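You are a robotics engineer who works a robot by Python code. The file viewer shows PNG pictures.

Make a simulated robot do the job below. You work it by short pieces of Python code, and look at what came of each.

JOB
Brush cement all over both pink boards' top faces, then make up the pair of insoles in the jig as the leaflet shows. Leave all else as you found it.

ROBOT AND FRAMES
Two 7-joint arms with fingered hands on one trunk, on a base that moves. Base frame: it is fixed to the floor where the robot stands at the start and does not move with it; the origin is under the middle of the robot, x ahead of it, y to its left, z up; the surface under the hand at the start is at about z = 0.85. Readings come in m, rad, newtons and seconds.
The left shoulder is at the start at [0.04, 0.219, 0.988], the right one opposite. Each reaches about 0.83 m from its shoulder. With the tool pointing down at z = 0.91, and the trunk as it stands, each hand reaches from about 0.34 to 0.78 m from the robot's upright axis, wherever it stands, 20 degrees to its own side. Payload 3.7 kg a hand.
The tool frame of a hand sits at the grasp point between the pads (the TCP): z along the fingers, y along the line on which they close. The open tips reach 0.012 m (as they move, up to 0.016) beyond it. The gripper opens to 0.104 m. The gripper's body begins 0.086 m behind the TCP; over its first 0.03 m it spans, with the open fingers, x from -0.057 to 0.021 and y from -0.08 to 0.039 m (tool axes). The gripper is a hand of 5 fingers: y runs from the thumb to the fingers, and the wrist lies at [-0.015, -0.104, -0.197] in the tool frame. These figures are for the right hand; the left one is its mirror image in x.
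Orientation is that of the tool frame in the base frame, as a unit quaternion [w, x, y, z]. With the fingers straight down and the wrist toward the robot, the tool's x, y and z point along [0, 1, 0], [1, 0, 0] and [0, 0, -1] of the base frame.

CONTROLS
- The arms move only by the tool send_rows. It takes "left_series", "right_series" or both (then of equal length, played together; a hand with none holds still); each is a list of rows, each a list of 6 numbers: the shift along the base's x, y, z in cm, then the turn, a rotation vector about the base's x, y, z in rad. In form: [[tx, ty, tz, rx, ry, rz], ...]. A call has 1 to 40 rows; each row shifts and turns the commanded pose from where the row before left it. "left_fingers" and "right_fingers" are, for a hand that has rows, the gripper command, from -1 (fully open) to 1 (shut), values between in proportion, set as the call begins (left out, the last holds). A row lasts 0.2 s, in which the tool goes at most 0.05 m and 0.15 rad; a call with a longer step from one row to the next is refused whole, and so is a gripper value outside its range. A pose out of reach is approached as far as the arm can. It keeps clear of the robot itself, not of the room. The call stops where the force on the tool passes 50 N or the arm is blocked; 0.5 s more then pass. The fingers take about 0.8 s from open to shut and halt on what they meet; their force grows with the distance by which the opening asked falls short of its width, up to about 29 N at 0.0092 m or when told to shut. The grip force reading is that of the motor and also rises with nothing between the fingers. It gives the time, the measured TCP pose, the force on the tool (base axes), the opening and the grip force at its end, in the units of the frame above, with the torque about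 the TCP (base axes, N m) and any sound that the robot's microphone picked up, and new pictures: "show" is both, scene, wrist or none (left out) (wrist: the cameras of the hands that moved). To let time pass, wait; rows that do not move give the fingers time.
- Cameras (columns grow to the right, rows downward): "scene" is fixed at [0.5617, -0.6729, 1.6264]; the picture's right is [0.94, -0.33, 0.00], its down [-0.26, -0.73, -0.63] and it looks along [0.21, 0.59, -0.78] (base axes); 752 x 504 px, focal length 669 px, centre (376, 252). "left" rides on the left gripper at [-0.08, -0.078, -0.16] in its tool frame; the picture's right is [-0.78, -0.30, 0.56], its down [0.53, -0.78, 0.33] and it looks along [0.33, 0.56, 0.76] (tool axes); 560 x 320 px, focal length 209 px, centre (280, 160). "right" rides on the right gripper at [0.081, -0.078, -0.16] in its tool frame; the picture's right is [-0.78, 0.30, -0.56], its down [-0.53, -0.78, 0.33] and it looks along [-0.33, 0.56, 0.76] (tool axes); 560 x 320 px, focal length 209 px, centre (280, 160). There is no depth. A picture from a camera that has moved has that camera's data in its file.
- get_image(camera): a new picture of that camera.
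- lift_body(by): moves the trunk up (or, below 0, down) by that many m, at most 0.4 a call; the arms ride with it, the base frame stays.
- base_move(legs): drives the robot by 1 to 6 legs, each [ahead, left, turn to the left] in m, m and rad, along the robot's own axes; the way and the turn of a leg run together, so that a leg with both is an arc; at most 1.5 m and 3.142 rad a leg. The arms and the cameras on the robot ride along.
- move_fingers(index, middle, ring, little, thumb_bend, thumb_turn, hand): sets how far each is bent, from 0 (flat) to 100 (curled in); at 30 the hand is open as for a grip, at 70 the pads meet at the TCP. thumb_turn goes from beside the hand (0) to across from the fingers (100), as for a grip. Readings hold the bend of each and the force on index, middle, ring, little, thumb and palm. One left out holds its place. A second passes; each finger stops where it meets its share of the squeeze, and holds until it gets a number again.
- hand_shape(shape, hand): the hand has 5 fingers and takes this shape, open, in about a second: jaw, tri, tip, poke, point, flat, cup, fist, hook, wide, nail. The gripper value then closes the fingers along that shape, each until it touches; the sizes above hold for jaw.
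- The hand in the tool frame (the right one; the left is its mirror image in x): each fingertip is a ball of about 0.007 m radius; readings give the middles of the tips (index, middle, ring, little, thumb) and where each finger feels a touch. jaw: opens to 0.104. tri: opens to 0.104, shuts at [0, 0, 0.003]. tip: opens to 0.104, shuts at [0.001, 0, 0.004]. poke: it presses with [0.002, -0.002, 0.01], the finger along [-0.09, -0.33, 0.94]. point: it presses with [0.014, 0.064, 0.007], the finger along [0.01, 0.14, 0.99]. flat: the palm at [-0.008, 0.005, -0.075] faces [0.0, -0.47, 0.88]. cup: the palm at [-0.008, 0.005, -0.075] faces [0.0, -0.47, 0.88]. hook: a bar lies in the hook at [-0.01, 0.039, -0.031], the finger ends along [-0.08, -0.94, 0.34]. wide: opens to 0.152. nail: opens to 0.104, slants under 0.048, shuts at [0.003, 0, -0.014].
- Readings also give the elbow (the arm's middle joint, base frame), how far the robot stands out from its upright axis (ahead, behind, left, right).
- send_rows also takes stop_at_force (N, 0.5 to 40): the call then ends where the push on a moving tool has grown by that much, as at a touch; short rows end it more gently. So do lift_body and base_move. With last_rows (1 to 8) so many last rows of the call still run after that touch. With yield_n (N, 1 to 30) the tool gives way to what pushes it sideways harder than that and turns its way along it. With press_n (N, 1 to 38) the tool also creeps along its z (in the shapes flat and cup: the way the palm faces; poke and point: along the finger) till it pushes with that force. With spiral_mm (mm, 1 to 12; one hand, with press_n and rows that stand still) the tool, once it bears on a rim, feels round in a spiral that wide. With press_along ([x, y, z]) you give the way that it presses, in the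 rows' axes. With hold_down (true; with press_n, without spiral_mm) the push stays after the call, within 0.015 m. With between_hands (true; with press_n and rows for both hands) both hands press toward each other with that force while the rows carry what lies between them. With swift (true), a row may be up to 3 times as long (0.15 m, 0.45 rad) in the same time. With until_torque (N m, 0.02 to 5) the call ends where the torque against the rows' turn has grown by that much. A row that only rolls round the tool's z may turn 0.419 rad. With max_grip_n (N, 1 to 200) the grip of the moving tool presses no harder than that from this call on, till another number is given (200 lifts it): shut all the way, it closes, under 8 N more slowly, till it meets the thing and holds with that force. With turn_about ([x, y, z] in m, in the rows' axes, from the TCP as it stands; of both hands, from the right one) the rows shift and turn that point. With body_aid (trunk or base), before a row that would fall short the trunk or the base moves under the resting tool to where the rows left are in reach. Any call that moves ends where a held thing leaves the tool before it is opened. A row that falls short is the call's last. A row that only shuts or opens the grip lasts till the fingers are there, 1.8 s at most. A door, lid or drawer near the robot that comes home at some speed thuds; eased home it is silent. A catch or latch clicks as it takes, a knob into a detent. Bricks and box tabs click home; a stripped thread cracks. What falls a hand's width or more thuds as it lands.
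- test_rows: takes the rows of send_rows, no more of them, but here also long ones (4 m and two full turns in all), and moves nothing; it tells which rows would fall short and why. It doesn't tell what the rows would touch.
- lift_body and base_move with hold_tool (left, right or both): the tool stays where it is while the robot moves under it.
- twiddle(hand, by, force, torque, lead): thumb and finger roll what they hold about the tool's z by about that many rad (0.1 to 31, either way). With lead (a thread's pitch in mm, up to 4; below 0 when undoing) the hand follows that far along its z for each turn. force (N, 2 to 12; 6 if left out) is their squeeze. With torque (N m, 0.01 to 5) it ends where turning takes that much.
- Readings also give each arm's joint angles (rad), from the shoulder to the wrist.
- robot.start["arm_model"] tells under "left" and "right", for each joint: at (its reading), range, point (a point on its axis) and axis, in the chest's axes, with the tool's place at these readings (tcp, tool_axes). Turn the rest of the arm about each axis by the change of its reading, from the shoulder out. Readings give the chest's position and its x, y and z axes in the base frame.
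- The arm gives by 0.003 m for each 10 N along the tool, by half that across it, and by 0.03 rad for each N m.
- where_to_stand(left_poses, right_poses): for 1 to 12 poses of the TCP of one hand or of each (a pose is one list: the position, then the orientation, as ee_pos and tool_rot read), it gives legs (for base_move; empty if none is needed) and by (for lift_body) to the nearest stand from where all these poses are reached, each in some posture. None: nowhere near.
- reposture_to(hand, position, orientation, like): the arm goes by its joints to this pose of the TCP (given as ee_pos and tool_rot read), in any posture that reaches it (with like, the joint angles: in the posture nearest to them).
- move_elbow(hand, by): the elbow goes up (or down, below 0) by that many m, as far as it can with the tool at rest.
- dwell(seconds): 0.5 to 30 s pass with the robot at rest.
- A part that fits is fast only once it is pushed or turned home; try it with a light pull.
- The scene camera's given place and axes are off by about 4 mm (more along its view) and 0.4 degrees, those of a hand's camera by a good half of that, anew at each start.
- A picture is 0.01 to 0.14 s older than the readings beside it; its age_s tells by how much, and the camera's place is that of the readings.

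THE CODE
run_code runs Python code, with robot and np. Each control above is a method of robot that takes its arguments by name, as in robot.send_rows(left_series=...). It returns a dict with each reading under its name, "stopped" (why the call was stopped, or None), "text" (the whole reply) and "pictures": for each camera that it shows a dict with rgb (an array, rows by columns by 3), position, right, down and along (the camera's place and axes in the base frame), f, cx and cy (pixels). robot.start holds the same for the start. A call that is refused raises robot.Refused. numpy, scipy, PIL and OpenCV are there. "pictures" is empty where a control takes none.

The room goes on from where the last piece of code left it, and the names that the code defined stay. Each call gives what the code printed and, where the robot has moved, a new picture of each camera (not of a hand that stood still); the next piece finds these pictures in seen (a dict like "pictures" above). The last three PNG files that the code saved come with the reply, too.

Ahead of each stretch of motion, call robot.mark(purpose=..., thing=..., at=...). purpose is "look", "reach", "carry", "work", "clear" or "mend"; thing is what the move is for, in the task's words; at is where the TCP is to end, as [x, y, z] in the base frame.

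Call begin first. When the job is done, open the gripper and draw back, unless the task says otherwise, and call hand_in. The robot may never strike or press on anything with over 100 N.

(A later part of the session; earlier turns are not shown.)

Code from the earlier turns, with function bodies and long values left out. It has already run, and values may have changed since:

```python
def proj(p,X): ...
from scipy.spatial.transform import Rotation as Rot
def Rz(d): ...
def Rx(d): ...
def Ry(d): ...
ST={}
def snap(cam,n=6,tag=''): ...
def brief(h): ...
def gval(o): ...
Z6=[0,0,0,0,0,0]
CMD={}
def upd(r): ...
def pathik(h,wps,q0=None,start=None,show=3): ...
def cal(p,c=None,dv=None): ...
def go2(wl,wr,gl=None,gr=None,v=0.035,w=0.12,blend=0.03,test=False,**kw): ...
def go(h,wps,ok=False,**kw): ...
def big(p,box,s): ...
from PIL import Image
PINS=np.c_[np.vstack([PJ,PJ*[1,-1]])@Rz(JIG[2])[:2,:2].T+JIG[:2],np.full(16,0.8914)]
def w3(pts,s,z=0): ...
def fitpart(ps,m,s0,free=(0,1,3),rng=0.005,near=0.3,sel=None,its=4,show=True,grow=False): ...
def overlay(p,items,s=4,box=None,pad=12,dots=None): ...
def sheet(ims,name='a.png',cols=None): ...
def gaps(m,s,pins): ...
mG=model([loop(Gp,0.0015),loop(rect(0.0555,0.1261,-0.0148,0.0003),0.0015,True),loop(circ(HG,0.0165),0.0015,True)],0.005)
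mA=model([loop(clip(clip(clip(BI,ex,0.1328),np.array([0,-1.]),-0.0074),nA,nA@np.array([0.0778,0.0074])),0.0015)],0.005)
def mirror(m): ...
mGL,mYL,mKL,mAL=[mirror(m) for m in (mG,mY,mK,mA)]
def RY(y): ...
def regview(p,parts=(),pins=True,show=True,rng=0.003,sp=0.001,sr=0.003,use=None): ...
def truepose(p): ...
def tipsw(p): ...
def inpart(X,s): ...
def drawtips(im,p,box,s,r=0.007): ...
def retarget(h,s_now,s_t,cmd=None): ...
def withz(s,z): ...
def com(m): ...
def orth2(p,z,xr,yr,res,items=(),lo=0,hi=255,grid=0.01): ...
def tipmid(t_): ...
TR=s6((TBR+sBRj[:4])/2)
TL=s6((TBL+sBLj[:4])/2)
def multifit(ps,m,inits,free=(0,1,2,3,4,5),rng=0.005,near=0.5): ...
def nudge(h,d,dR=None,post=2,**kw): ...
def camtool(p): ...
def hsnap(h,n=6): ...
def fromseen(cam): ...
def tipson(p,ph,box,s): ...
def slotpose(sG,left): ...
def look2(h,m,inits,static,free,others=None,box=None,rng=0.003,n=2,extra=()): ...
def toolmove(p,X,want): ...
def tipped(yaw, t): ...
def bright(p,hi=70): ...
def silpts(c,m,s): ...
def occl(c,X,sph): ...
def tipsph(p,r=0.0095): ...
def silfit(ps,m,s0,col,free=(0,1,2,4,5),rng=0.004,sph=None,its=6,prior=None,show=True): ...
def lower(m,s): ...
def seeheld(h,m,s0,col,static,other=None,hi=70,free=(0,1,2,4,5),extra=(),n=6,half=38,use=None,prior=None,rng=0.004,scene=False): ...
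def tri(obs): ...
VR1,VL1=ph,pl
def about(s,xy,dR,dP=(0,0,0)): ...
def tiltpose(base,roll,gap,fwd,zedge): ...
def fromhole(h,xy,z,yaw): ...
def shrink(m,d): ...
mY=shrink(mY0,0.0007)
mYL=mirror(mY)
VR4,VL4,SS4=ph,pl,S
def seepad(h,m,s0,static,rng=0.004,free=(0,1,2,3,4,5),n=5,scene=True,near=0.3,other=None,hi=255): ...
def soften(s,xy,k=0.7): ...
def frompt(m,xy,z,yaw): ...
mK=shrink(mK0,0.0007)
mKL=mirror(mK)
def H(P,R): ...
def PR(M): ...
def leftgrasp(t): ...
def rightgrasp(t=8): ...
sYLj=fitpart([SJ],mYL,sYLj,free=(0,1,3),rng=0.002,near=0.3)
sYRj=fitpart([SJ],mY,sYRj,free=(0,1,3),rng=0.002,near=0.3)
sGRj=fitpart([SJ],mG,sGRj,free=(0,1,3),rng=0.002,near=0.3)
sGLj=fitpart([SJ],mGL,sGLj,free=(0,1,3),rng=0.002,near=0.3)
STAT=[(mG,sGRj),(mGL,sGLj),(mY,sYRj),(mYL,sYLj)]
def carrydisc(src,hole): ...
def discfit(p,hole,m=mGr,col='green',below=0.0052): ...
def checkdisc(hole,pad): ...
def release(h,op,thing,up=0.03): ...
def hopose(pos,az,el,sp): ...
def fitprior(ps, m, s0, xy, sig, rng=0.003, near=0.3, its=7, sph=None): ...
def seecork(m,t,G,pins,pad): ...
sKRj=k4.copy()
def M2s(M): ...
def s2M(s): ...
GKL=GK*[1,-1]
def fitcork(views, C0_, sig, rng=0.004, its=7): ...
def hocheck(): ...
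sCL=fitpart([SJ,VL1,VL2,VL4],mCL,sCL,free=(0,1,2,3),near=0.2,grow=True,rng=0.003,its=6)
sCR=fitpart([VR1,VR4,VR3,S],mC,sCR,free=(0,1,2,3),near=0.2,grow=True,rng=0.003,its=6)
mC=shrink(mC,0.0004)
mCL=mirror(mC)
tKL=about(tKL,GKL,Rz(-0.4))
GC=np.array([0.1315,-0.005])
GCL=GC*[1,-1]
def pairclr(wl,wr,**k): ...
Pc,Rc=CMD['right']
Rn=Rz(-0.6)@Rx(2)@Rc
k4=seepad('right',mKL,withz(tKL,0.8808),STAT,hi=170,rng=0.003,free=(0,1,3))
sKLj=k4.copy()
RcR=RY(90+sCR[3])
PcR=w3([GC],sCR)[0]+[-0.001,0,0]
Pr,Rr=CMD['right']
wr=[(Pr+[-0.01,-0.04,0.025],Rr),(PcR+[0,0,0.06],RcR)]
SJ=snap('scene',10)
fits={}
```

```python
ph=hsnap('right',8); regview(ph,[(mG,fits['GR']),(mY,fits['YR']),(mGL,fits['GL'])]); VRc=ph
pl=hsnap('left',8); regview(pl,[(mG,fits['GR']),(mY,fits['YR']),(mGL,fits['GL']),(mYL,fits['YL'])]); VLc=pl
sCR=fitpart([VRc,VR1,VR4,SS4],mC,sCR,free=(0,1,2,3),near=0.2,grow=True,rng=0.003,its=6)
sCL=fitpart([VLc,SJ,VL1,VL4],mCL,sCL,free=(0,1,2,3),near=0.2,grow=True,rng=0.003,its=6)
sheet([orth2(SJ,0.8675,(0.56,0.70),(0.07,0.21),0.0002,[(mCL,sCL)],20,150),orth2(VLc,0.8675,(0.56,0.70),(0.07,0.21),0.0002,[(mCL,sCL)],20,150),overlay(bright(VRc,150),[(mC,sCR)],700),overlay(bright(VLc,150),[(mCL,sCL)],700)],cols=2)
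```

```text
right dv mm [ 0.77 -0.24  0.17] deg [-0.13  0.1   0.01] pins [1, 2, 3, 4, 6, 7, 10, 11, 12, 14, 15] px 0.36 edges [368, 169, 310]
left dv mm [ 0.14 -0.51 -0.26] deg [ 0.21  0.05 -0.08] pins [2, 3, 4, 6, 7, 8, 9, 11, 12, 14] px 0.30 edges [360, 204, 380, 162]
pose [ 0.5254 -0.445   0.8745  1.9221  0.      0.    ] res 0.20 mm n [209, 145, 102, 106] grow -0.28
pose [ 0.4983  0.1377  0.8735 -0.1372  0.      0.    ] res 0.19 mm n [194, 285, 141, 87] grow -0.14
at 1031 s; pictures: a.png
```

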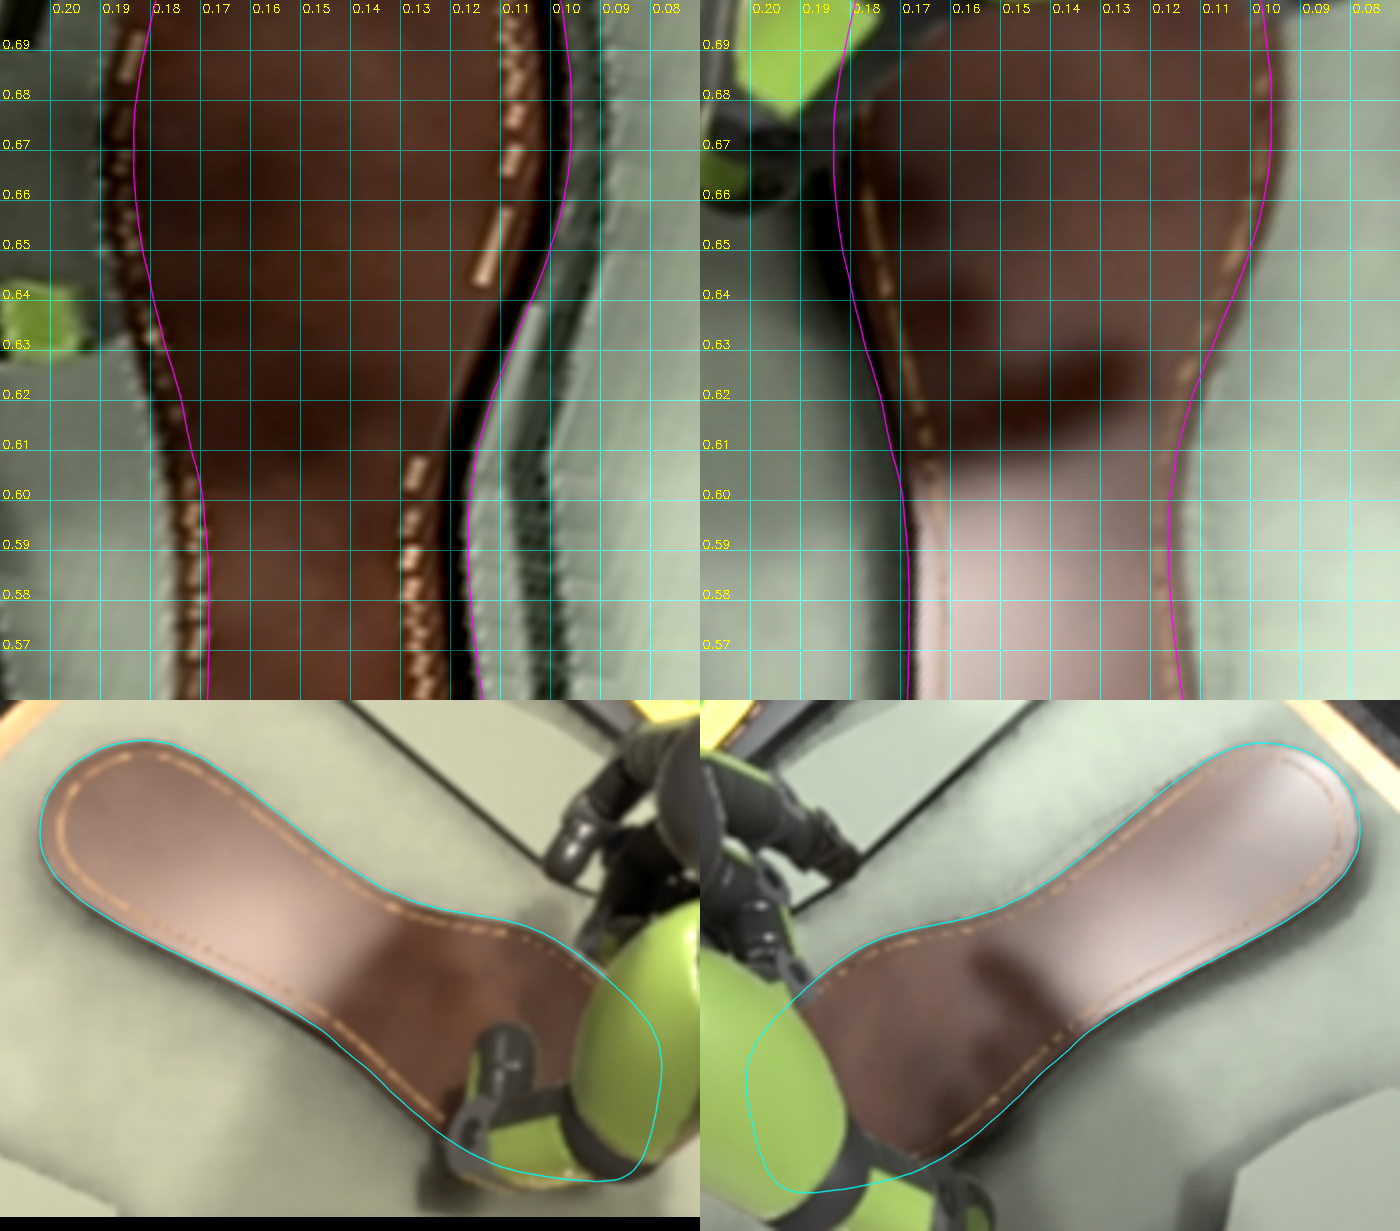

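```python
r=upd(robot.hand_shape(shape='tri',hand='left')); r=upd(robot.hand_shape(shape='tri',hand='right'))
print(ST['left_fingertips'],ST['left_opening']); print(ST['right_fingertips'],ST['right_opening'])
RcL=Rx(-0.6)@RY(-90+sCL[3]); RcR=Rx(0.6)@RY(90+sCR[3])
XC=0.1325
cL=w3([[XC,0.0047-0.008]],withz(sCL,0.8707))[0]; cR=w3([[XC,-0.0047]],withz(sCR,0.8712))[0]
PcL=cL-RcL@[0.001,0,0.003]; PcR=cR-RcR@[-0.001,0,0.003]
(Pl,Rl),(Pr,Rr)=CMD['left'],CMD['right']
oL=Pl-truepose(VLc)[0]; oR=Pr-truepose(VRc)[0]; print(oL,oR)
go2([(PcL+oL+[0,0,0.035],RcL),(PcL+oL+[0,0,0.02],RcL)],[(PcR+oR+[0,0,0.035],RcR),(PcR+oR+[0,0,0.02],RcR)],gl=gval(0.092),gr=gval(0.084),v=0.012,blend=0.008)
def coverlook():
    ph=hsnap('right',5); regview(ph,[(mC,sCR),(mG,fits['GR'])]); pl=hsnap('left',5); regview(pl,[(mCL,sCL),(mGL,fits['GL'])])
    print('L',np.round(inpart(tipsw(pl)[[0,1,4]],sCL),4).tolist()); print('R',np.round(inpart(tipsw(ph)[[0,1,4]],sCR),4).tolist())
    b1=(225,100,425,290); b2=(135,100,335,290)
    sheet([drawtips(overlay(bright(pl,150),[(mCL,sCL)],3.6,b1),pl,b1,3.6),drawtips(overlay(bright(ph,150),[(mC,sCR)],3.6,b2),ph,b2,3.6)]); return pl,ph
pl,ph=coverlook()
```

```text
[[-0.0081, 0.0553, 0.0034], [0.0085, 0.0584, 0.004], [0.0248, -0.0069, -0.0562], [0.0362, -0.0084, -0.0614], [-0.0003, -0.059, 0.0017]] 0.103
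[[0.008, 0.0573, 0.0025], [-0.0089, 0.0517, 0.0047], [-0.0258, -0.0071, -0.0556], [-0.0359, -0.0081, -0.0624], [0.0022, -0.0595, 0.002]] 0.0949
[-0.0003  0.0021  0.0009] [0.0005 0.0015 0.0021]
t1035.3 stop: None
left P[0.6285 0.135  0.8927] F[ 0.3  0.  -0.3] open 0.0917 grip 0.0 ff[0.0, 0.0, 0.1, 0.0, 0.0, 0.1] q[ 1.09  1.18 -0.91  1.76  2.   -1.48 -1.03]
right P[ 0.6586 -0.4438  0.8932] F[0.4 0.5 0.2] open 0.0846 grip 0.1 ff[0.1, 0.0, 0.0, 0.0, 0.0, 0.0] q[ 1.39  1.19 -1.28  1.61  2.12 -1.43 -1.2 ]
right dv mm [0.96 0.58 1.59] deg [-0.33 -0.16 -0.  ] pins [1, 2, 4, 8, 11, 12, 14, 15] px 0.23 edges [201, 373]
left dv mm [-0.15 -1.2   0.79] deg [ 0.24 -0.11  0.1 ] pins [2, 3, 7, 8, 9, 10, 12, 14, 15] px 0.37 edges [202, 373]
L [[0.1215, -0.0568, 0.0154], [0.1392, -0.0562, 0.016], [0.1316, 0.0503, 0.0169]]
R [[0.1246, 0.0441, 0.0161], [0.1419, 0.0451, 0.0166], [0.1341, -0.0533, 0.0158]]
at 1035 s; pictures: scene, right, left, a.png
```

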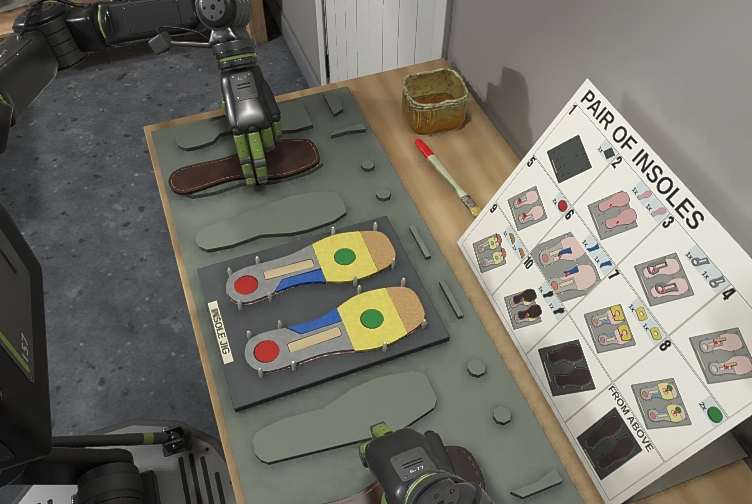

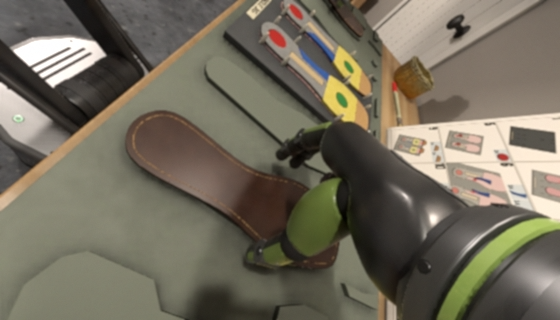

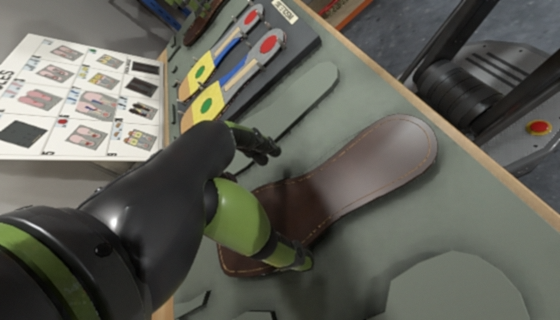

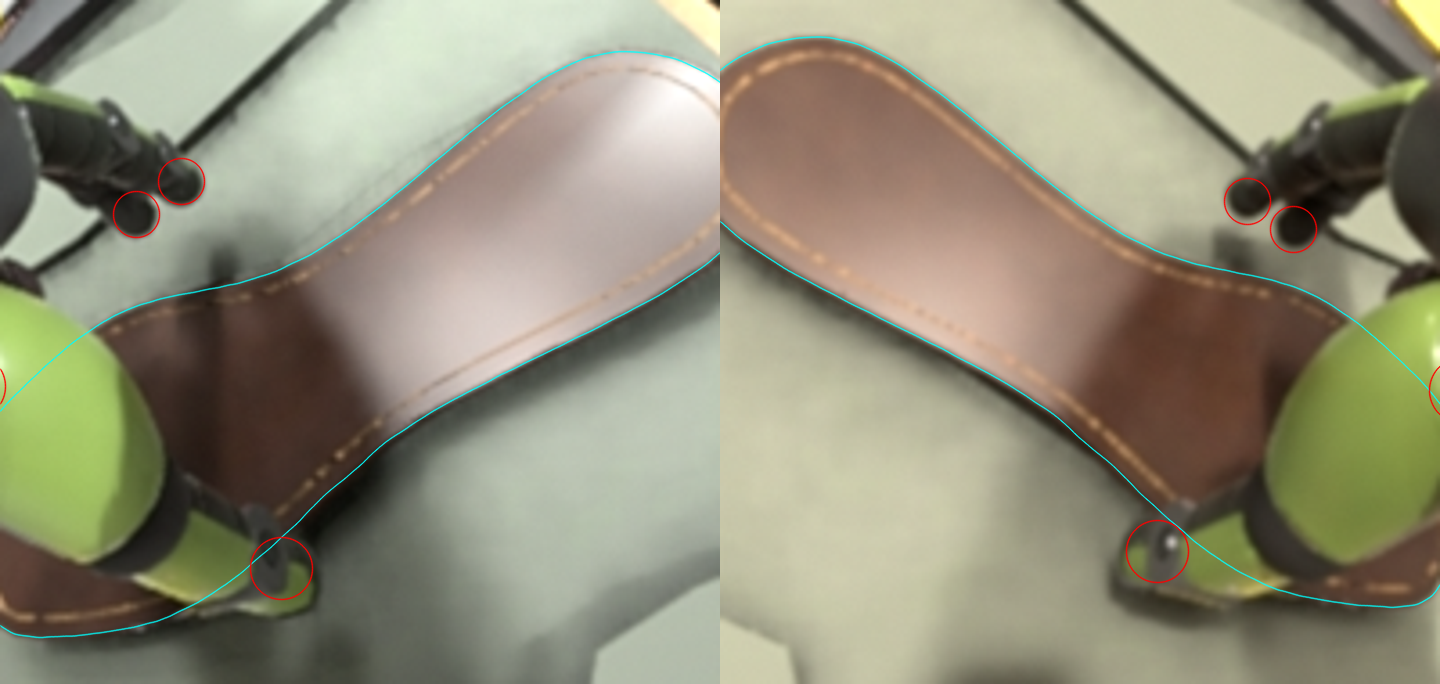

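```python
(Pl,Rl),(Pr,Rr)=CMD['left'],CMD['right']
dL_=np.array([-0.0005,0.0003,-0.019]); dR_=np.array([-0.003,0.0,-0.0195])
r=go2([(Pl+dL_*[1,1,0.4],Rl),(Pl+dL_,Rl)],[(Pr+dR_*[1,1,0.4],Rr),(Pr+dR_,Rr)],v=0.004,blend=0.004,stop_at_force=2.5)
pl,ph=coverlook(); print(tipsw(pl)[[0,1,4],2],tipsw(ph)[[0,1,4],2])
```

```text
t1037.1 stop: None
left P[0.6296 0.1362 0.8756] F[ 0.5 -0.6  0. ] open 0.0917 grip 0.1 ff[0.0, 0.0, 0.1, 0.1, 0.0, 0.0] q[ 1.06  1.18 -0.93  1.77  1.99 -1.44 -1.07]
right P[ 0.6553 -0.4433  0.8747] F[ 0.2 -0.4 -0.5] open 0.0846 grip 0.0 ff[0.0, 0.0, 0.1, 0.0, 0.0, 0.0] q[ 1.34  1.2  -1.29  1.63  2.11 -1.39 -1.23]
right dv mm [0.08 1.26 0.39] deg [-0.34 -0.21  0.02] pins [0, 1, 4, 6, 8, 10, 11, 12, 14] px 0.34 edges [209, 361]
left dv mm [-0.12 -2.26 -0.57] deg [ 0.36 -0.1   0.05] pins [0, 3, 4, 6, 7, 8, 9, 12, 14] px 0.23 edges [204, 366]
L [[0.1211, -0.0565, -0.0024], [0.1388, -0.0559, -0.0018], [0.1313, 0.0506, -0.0008]]
R [[0.121, 0.0438, -0.0026], [0.1383, 0.0449, -0.0021], [0.1306, -0.0535, -0.0028]]
[0.8712 0.8717 0.8727] [0.8719 0.8724 0.8717]
at 1037 s; pictures: scene, right, left, a.png
```

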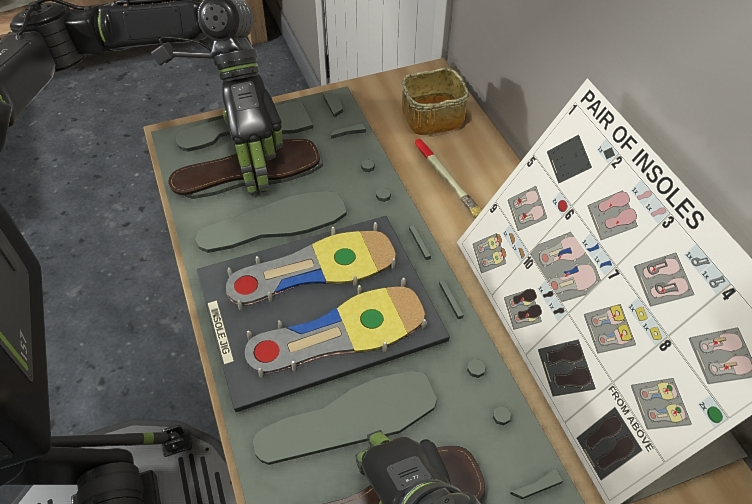

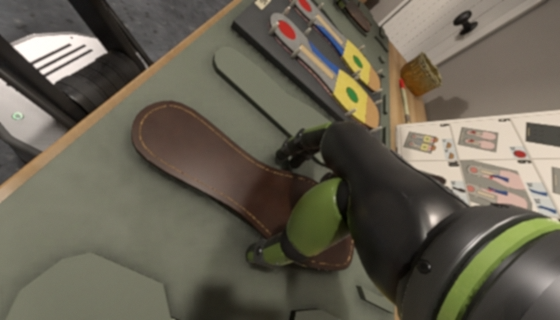

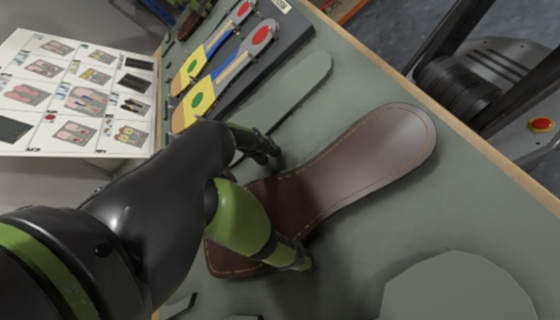

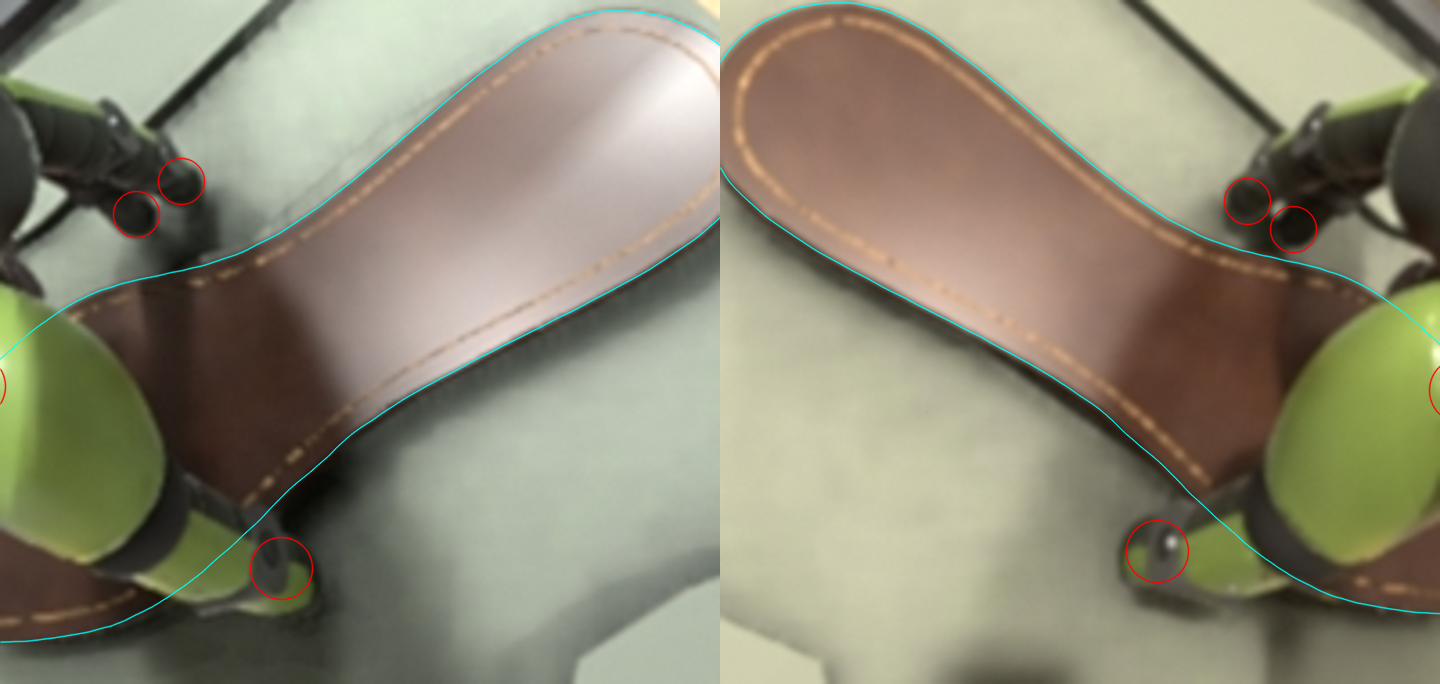

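```python
(Pl,Rl),(Pr,Rr)=CMD['left'],CMD['right']
r=upd(robot.send_rows(left_series=[[0,0,-0.11,-0.012,0,0],Z6,Z6,Z6],right_series=[[0,0,-0.06,0,0,0],Z6,Z6,Z6],left_fingers=1.0,right_fingers=1.0,max_grip_n=7.5))
CMD['left']=(Pl+[0,0,-0.0011],Rot.from_rotvec([-0.012,0,0]).as_matrix()@Rl); CMD['right']=(Pr+[0,0,-0.0006],Rr)
print(brief('left'));print(brief('right'))
ph=hsnap('right',5); pl=hsnap('left',5); S_=snap('scene',5)
regview(ph,[(mG,fits['GR'])]); regview(pl,[(mGL,fits['GL'])])
cL1=multifit([pl,S_],mCL,[sCL+[0,dy,0,0,0,0] for dy in (0,-0.004,-0.008)],free=(0,1,3),rng=0.005,near=0.2); cR1=multifit([ph,S_],mC,[sCR+[0,dy,0,0,0,0] for dy in (0,-0.003)],free=(0,1,3),rng=0.005,near=0.2)
print('L',np.round(inpart(tipsw(pl)[[0,1,4]],cL1),4).tolist()); print('R',np.round(inpart(tipsw(ph)[[0,1,4]],cR1),4).tolist())
b1=(225,90,445,290); b2=(125,90,345,290)
sheet([drawtips(overlay(bright(pl,150),[(mCL,cL1)],3.3,b1),pl,b1,3.3),drawtips(overlay(bright(ph,150),[(mC,cR1)],3.3,b2),ph,b2,3.3)])
```

```text
left P[0.629  0.1355 0.8739] F[-0.6  0.   1.3] open 0.0676 grip 7.5 ff[2.9, 2.4, 0.1, 0.1, 4.9, 0.0] q[ 1.05  1.18 -0.93  1.76  2.   -1.43 -1.08]
right P[ 0.6554 -0.4433  0.875 ] F[ 0.8 -0.5  0.5] open 0.0637 grip 7.8 ff[1.6, 1.3, 0.0, 0.1, 2.8, 0.0] q[ 1.34  1.2  -1.29  1.63  2.11 -1.39 -1.23]
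right dv mm [ 0.2   1.34 -0.87] deg [-0.02 -0.11  0.03] pins [0, 1, 4, 6, 10, 11, 12, 14] px 0.33 edges [362]
left dv mm [ 1.04 -1.88  0.01] deg [ 0.22 -0.2   0.09] pins [0, 2, 3, 4, 6, 7, 8, 9, 10, 12, 14] px 0.28 edges [356]
score 330 [ 0.4988  0.1328  0.8735 -0.1444  0.      0.    ]
score 214 [ 0.5273 -0.4442  0.8745  1.5009  0.      0.    ]
L [[0.1213, -0.0321, -0.0033], [0.1394, -0.0398, -0.0036], [0.1297, 0.0441, -0.0044]]
R [[0.1196, 0.0314, -0.0033], [0.1362, 0.0382, -0.002], [0.1291, -0.0455, -0.0042]]
at 1039 s; pictures: scene, right, left, a.png
```

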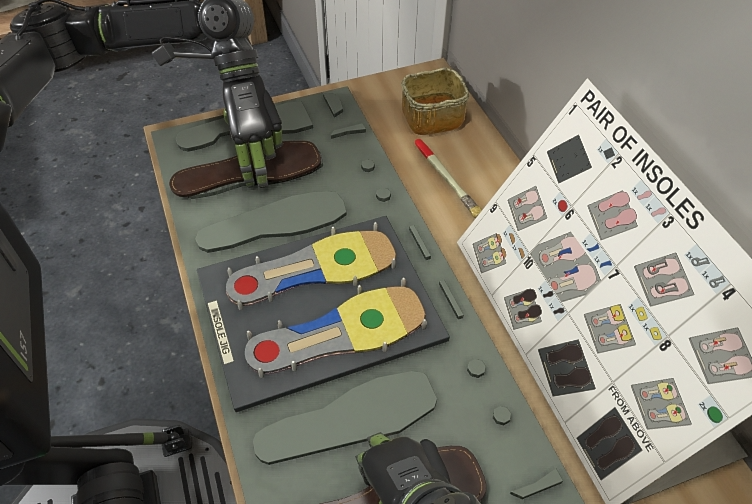

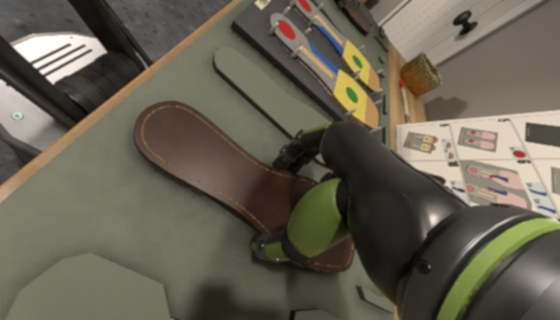

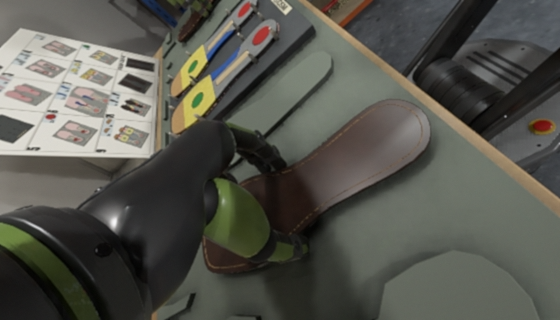

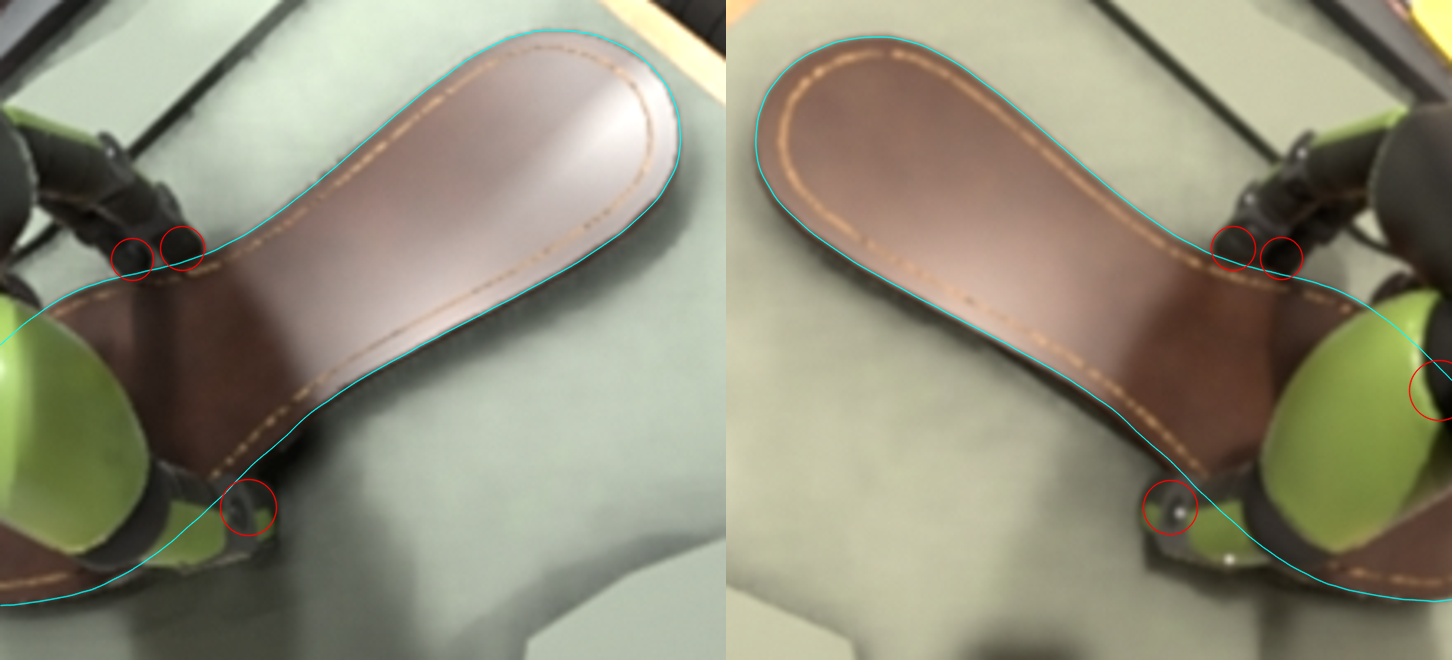

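```python
robot.mark(purpose='carry',thing='covers',at=[0.676,-0.098,0.887])
(Pl,Rl),(Pr,Rr)=CMD['left'],CMD['right']
r=go2([(Pl+[0,0,0.02],Rl)],[(Pr+[0,0,0.02],Rr)],v=0.005)
ph=hsnap('right',4); pl=hsnap('left',4); S_=snap('scene',4)
regview(ph,[(mG,fits['GR'])]); regview(pl,[(mGL,fits['GL'])])
up=np.r_[0,0,0.02,0,0,0]
cL2=multifit([pl,S_],mCL,[about(cL1+up,GCL,Ry(a_)) for a_ in (0,3,-3)],rng=0.005,near=0.2); cR2=multifit([ph,S_],mC,[about(cR1+up,GC,Ry(a_)) for a_ in (0,3,-3)],rng=0.005,near=0.2)
print('L',np.round(inpart(tipsw(pl)[[0,1,4]],cL2),4).tolist()); print('R',np.round(inpart(tipsw(ph)[[0,1,4]],cR2),4).tolist())
sheet([drawtips(overlay(bright(pl,150),[(mCL,cL2)],3.3,b1),pl,b1,3.3),drawtips(overlay(bright(ph,150),[(mC,cR2)],3.3,b2),ph,b2,3.3)])
```

```text
t1040.8 stop: None
left P[0.629  0.1369 0.8946] F[ 0.7 -0.5  0.1] open 0.0644 grip 7.6 ff[2.5, 2.9, 0.1, 0.0, 5.7, 0.0] q[ 1.09  1.18 -0.91  1.76  2.01 -1.48 -1.05]
right P[ 0.6557 -0.4438  0.894 ] F[ 0.3 -0.9 -0.8] open 0.0630 grip 7.3 ff[3.4, 3.3, 0.0, 0.1, 6.9, 0.0] q[ 1.37  1.2  -1.26  1.62  2.12 -1.43 -1.2 ]
right dv mm [ 1.    0.61 -0.4 ] deg [ 0.04 -0.03  0.03] pins [0, 1, 2, 4, 6, 8, 10, 11, 12, 14, 15] px 0.17 edges [343]
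left dv mm [ 0.37 -1.09 -0.17] deg [ 0.41 -0.02 -0.01] pins [3, 4, 6, 7, 8, 10, 12, 14, 15] px 0.14 edges [376]
score 341 [0.499  0.1334 0.8959 0.1294 1.0249 0.4696]
score 237 [ 0.5295 -0.4475  0.8969  2.9851  1.7287  0.2553]
L [[0.1205, -0.0326, -0.0028], [0.1393, -0.0402, -0.0032], [0.131, 0.0433, -0.0038]]
R [[0.1179, 0.0305, -0.0036], [0.1364, 0.037, -0.0028], [0.1274, -0.0436, -0.0036]]
at 1041 s; pictures: scene, right, left, a.png
```

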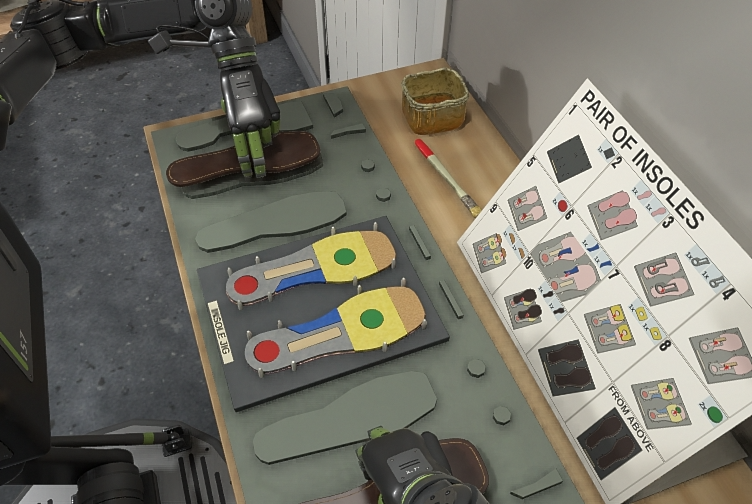

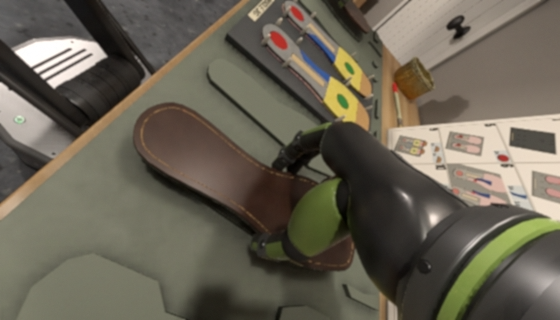

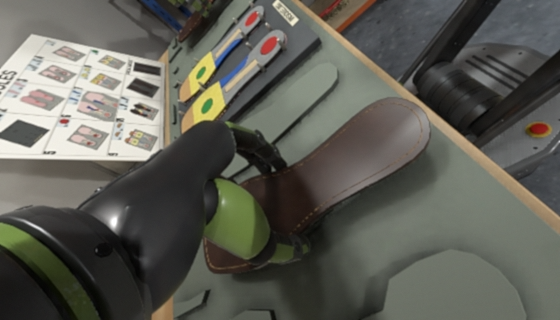

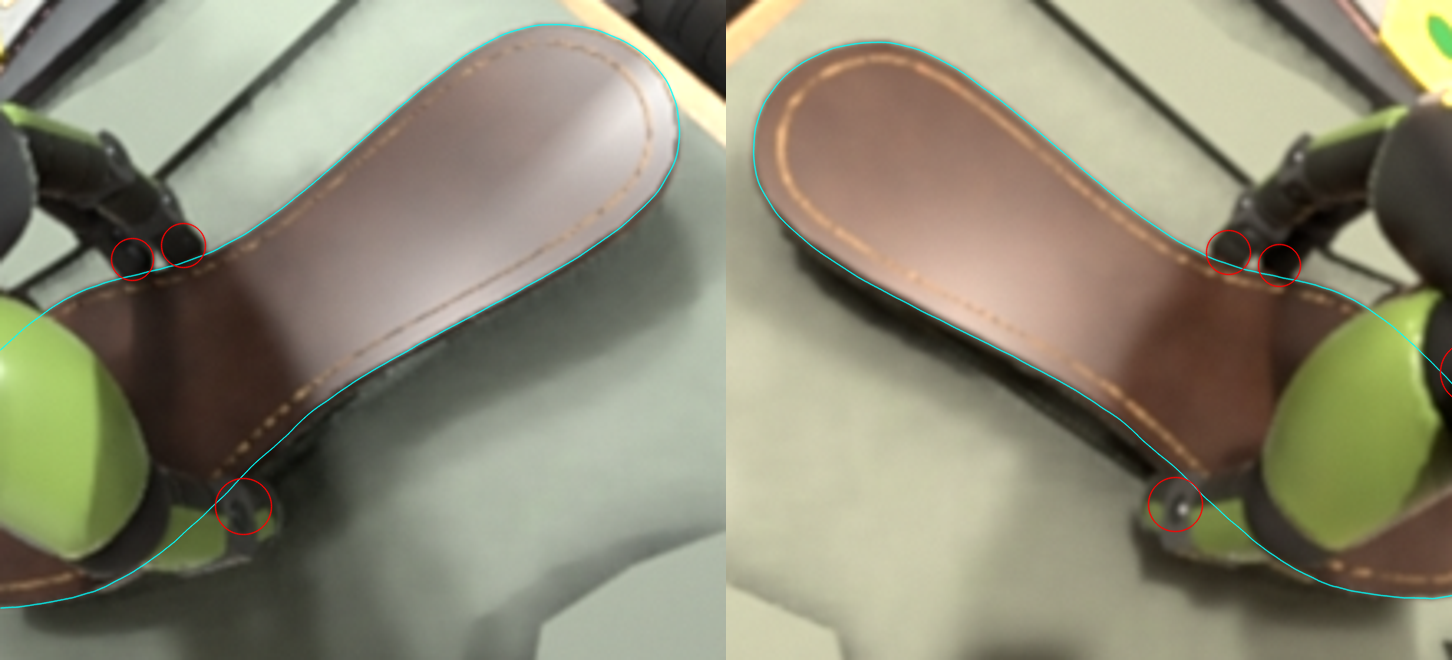

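```python
STAT=[(mG,fits['GR']),(mGL,fits['GL']),(mY,fits['YR']),(mYL,fits['YL'])]
tCR=withz(TR,0.8865); tCL=withz(TL,0.8865)
print(gaps(mC,tCR,PINS[8:]),gaps(mCL,tCL,PINS[:8]))
CLh=(cL2.copy(),CMD['left'])
Pq,Rq=retarget('right',cR2,withz(tCR,0.9035))
(Pl,Rl),(Pr,Rr)=CMD['left'],CMD['right']
robot.mark(purpose='carry',thing='cover',at=list(Pq-[0,0,0.017]))
go2([(Pl+[0.01,-0.02,0.025],Rl),(np.array([0.665,0.04,0.925]),Rl)],[(Pr+[0.002,0.03,0.03],Rr),(Pq+[0,-0.02,0.022],Rq),(Pq+[0,0,0.01],Rq)],v=0.025)
r=go('right',[(Pq,Rq)],v=0.005,post=1)
def seecover(h,m,s0,pins,other=None,static=None,rng=0.004,n=3,free=(0,1,2,3,4,5)):
    st=STAT if static is None else static
    a=hsnap(h,n); regview(a,st); ps=[a,snap('scene',n)]
    if other: b=hsnap(other,n); regview(b,st); ps.append(b)
    s=fitpart(ps,m,s0,free=free,near=0.2,its=8,rng=rng)
    sheet([overlay(bright(p_,170),[(m,s)],700,pad=14,dots=e[1]) for p_,e in zip(ps,fitpart.E)],cols=2); seecover.ps=ps
    print('gaps mm',np.round(gaps(m,s,PINS[pins])*1000,1),'heel/mid/toe z',w3([[0,0],[0.13,0],[0.243,0]],s)[:,2],'tips',np.round(inpart(tipsw(a)[[0,1,4]],s),4).tolist()); return s
c1=seecover('right',mC,withz(tCR,0.9035),slice(8,16),other='left',static=[STAT[1],STAT[3]])
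```

```text
[0.0037 0.0036 0.0037 0.0037 0.0043 0.0041 0.0041 0.004 ] [0.0037 0.0037 0.0038 0.0039 0.0043 0.0041 0.0039 0.0038]
t1043.6 stop: None
left P[0.6657 0.0407 0.9242] F[ 0.5  0.1 -1. ] open 0.0640 grip 7.6 ff[2.6, 2.7, 0.0, 0.1, 5.4, 0.0] q[ 1.23  0.9  -0.96  1.72  1.9  -1.47 -0.8 ]
right P[ 0.6729 -0.2109  0.9143] F[ 0.   0.3 -1.2] open 0.0626 grip 7.8 ff[3.3, 3.4, 0.0, 0.0, 6.9, 0.1] q[ 1.49  0.72 -1.35  1.76  1.87 -1.17 -0.6 ]
t1044.7 stop: None right P[ 0.6716 -0.2104  0.9042] F[-0.3  0.6  0.3] open 0.0626 grip 7.5 ff[3.3, 3.3, 0.1, 0.0, 6.8, 0.0] q[ 1.5   0.73 -1.39  1.76  1.88 -1.14 -0.62]
right dv mm [ 0.24  0.61 -1.63] deg [-0.08  0.02 -0.02] pins [2, 3, 6, 7, 8, 10, 11] px 0.26 edges [382, 56]
left dv mm [ 1.5  -0.39 -1.42] deg [ 0.07 -0.15 -0.04] pins [2, 3, 5, 6, 7, 14, 15] px 0.12 edges [377, 67]
pose [ 0.5445 -0.2131  0.8984  1.6684 -1.7208  0.1248] res 0.42 mm n [208, 103, 242] 
gaps mm [3.7 2.5 2.7 1.9 6.1 5.1 5.4 4.1] heel/mid/toe z [0.8984 0.9024 0.9057] tips [[0.1192, 0.0313, -0.0017], [0.1377, 0.0379, -0.0015], [0.1291, -0.0427, -0.0017]]
at 1045 s; pictures: scene, right, left, a.png
```

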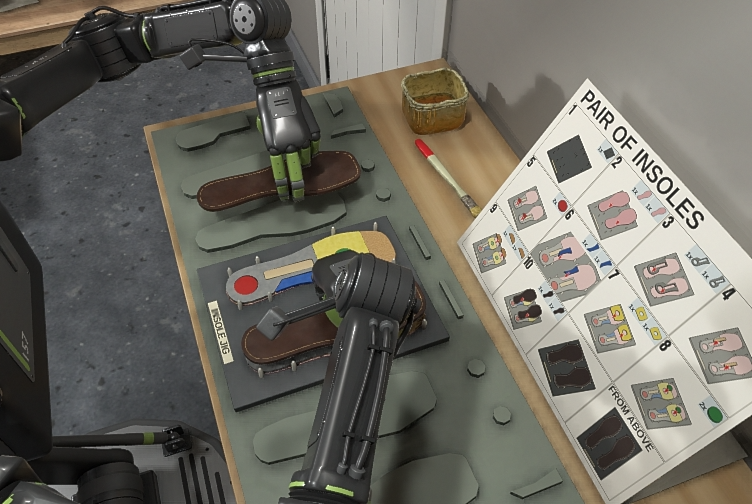

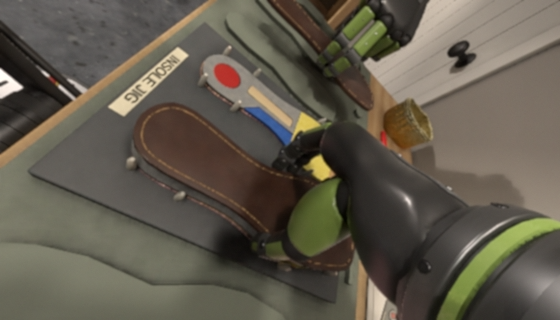

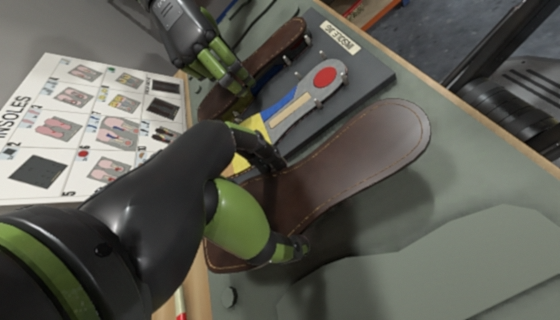

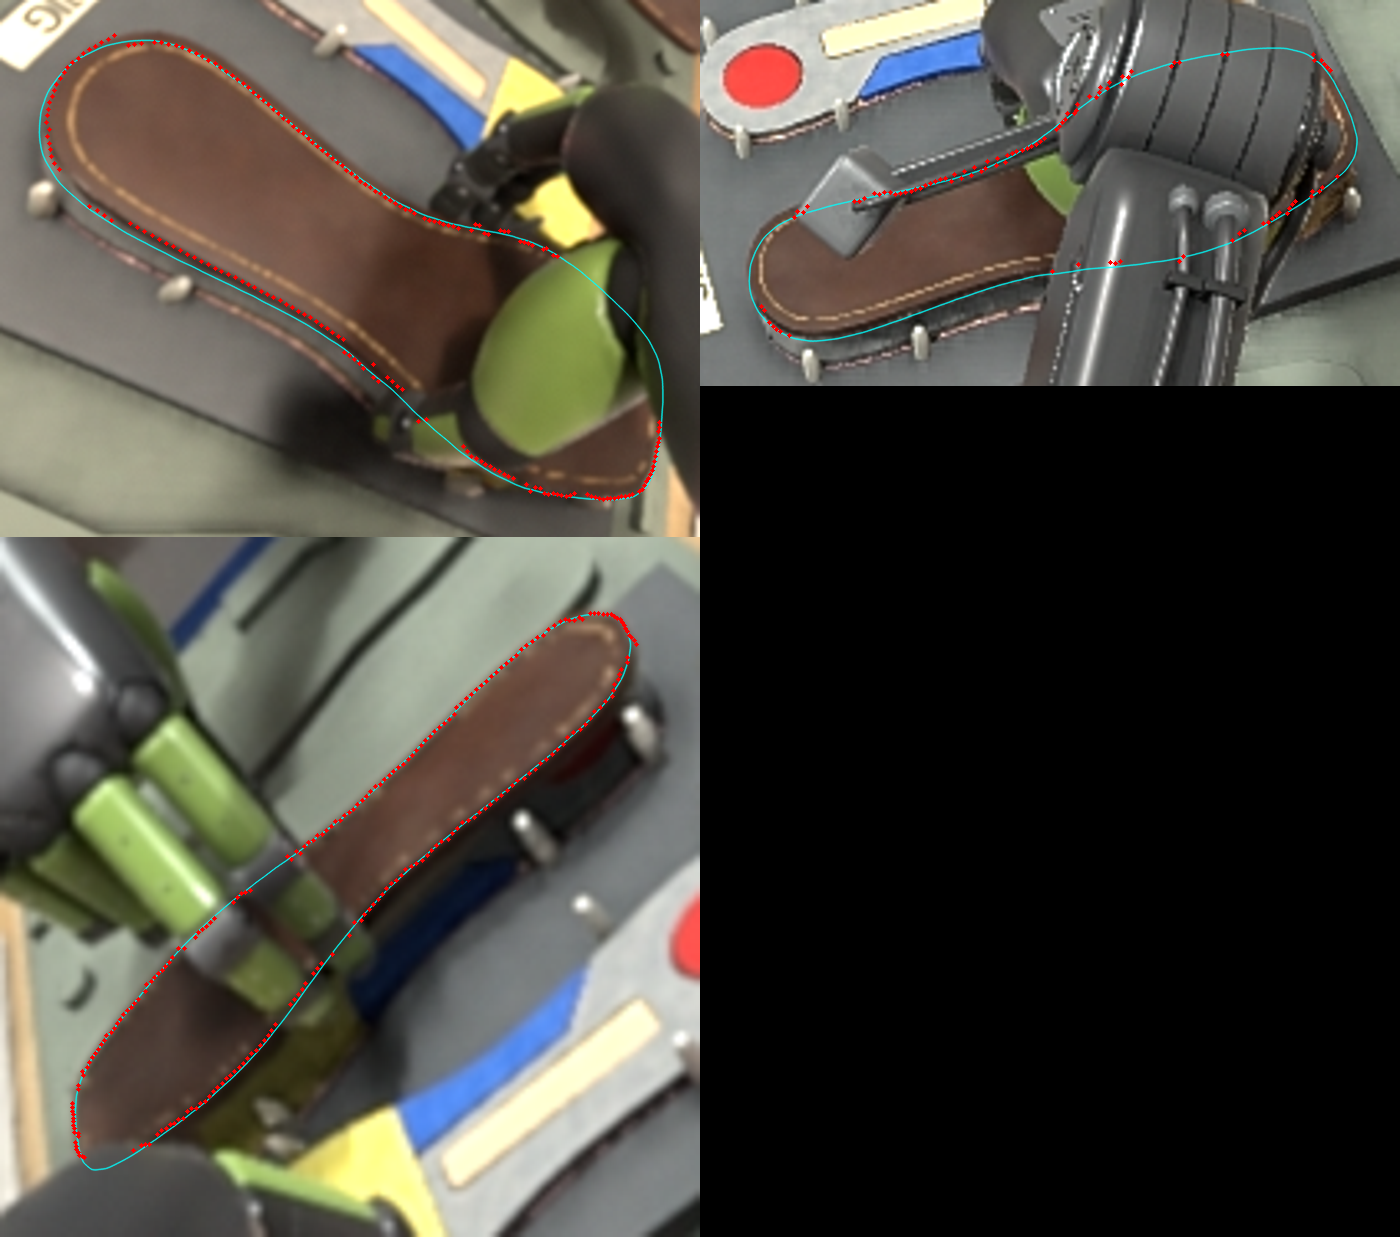

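```python
ps=seecover.ps
for p_ in ps:
    uv=proj(cal(p_),w3([[0.03,0.0],[0.05,-0.015],[0.2,-0.03]],c1)); print([p_['rgb'][int(v),int(u)].round() for u,v in uv])
mC['col']=[78,52,44]; mC['ct']=0.06; mCL=mirror(mC)
c1=multifit(ps,mC,[about(withz(tCR,z_),GC,Rz(yw)@Ry(a_),(dx,0,0)) for z_ in (0.9035,0.906) for a_ in (0,1.5) for yw in (0,) for dx in (-0.002,0)],rng=0.004,near=0.2)
c1=fitpart(ps,mC,c1,free=(0,1,2,3,4,5),near=0.2,rng=0.002)
sheet([overlay(bright(p_,170),[(mC,c1)],700,pad=14,dots=e[1]) for p_,e in zip(ps,fitpart.E)],cols=2)
print('gaps mm',np.round(gaps(mC,c1,PINS[8:])*1000,1),w3([[0,0],[0.13,0],[0.243,0]],c1)[:,2],'tips',np.round(inpart(tipsw(ps[0])[[0,1,4]],c1),4).tolist())
```

```text
[array([78., 55., 45.]), array([84., 62., 53.]), array([52., 37., 30.])]
[array([69., 52., 45.]), array([70., 51., 43.]), array([41., 40., 37.])]
[array([71., 52., 44.]), array([68., 46., 37.]), array([49., 39., 33.])]
score 136 [ 0.5504 -0.2165  0.9047  3.2269  1.5806 -9.9075]
pose [ 0.5507 -0.2168  0.9051  3.3667  1.7302 -9.9215] res 0.30 mm n [195, 90, 54] 
gaps mm [3.7 4.4 0.5 3.1 2.1 5.  7.5 9.9] [0.9051 0.9012 0.8978] tips [[0.1142, 0.0316, 0.0043], [0.1329, 0.0373, 0.0066], [0.122, -0.0417, -0.0082]]
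at 1045 s; pictures: a.png
```

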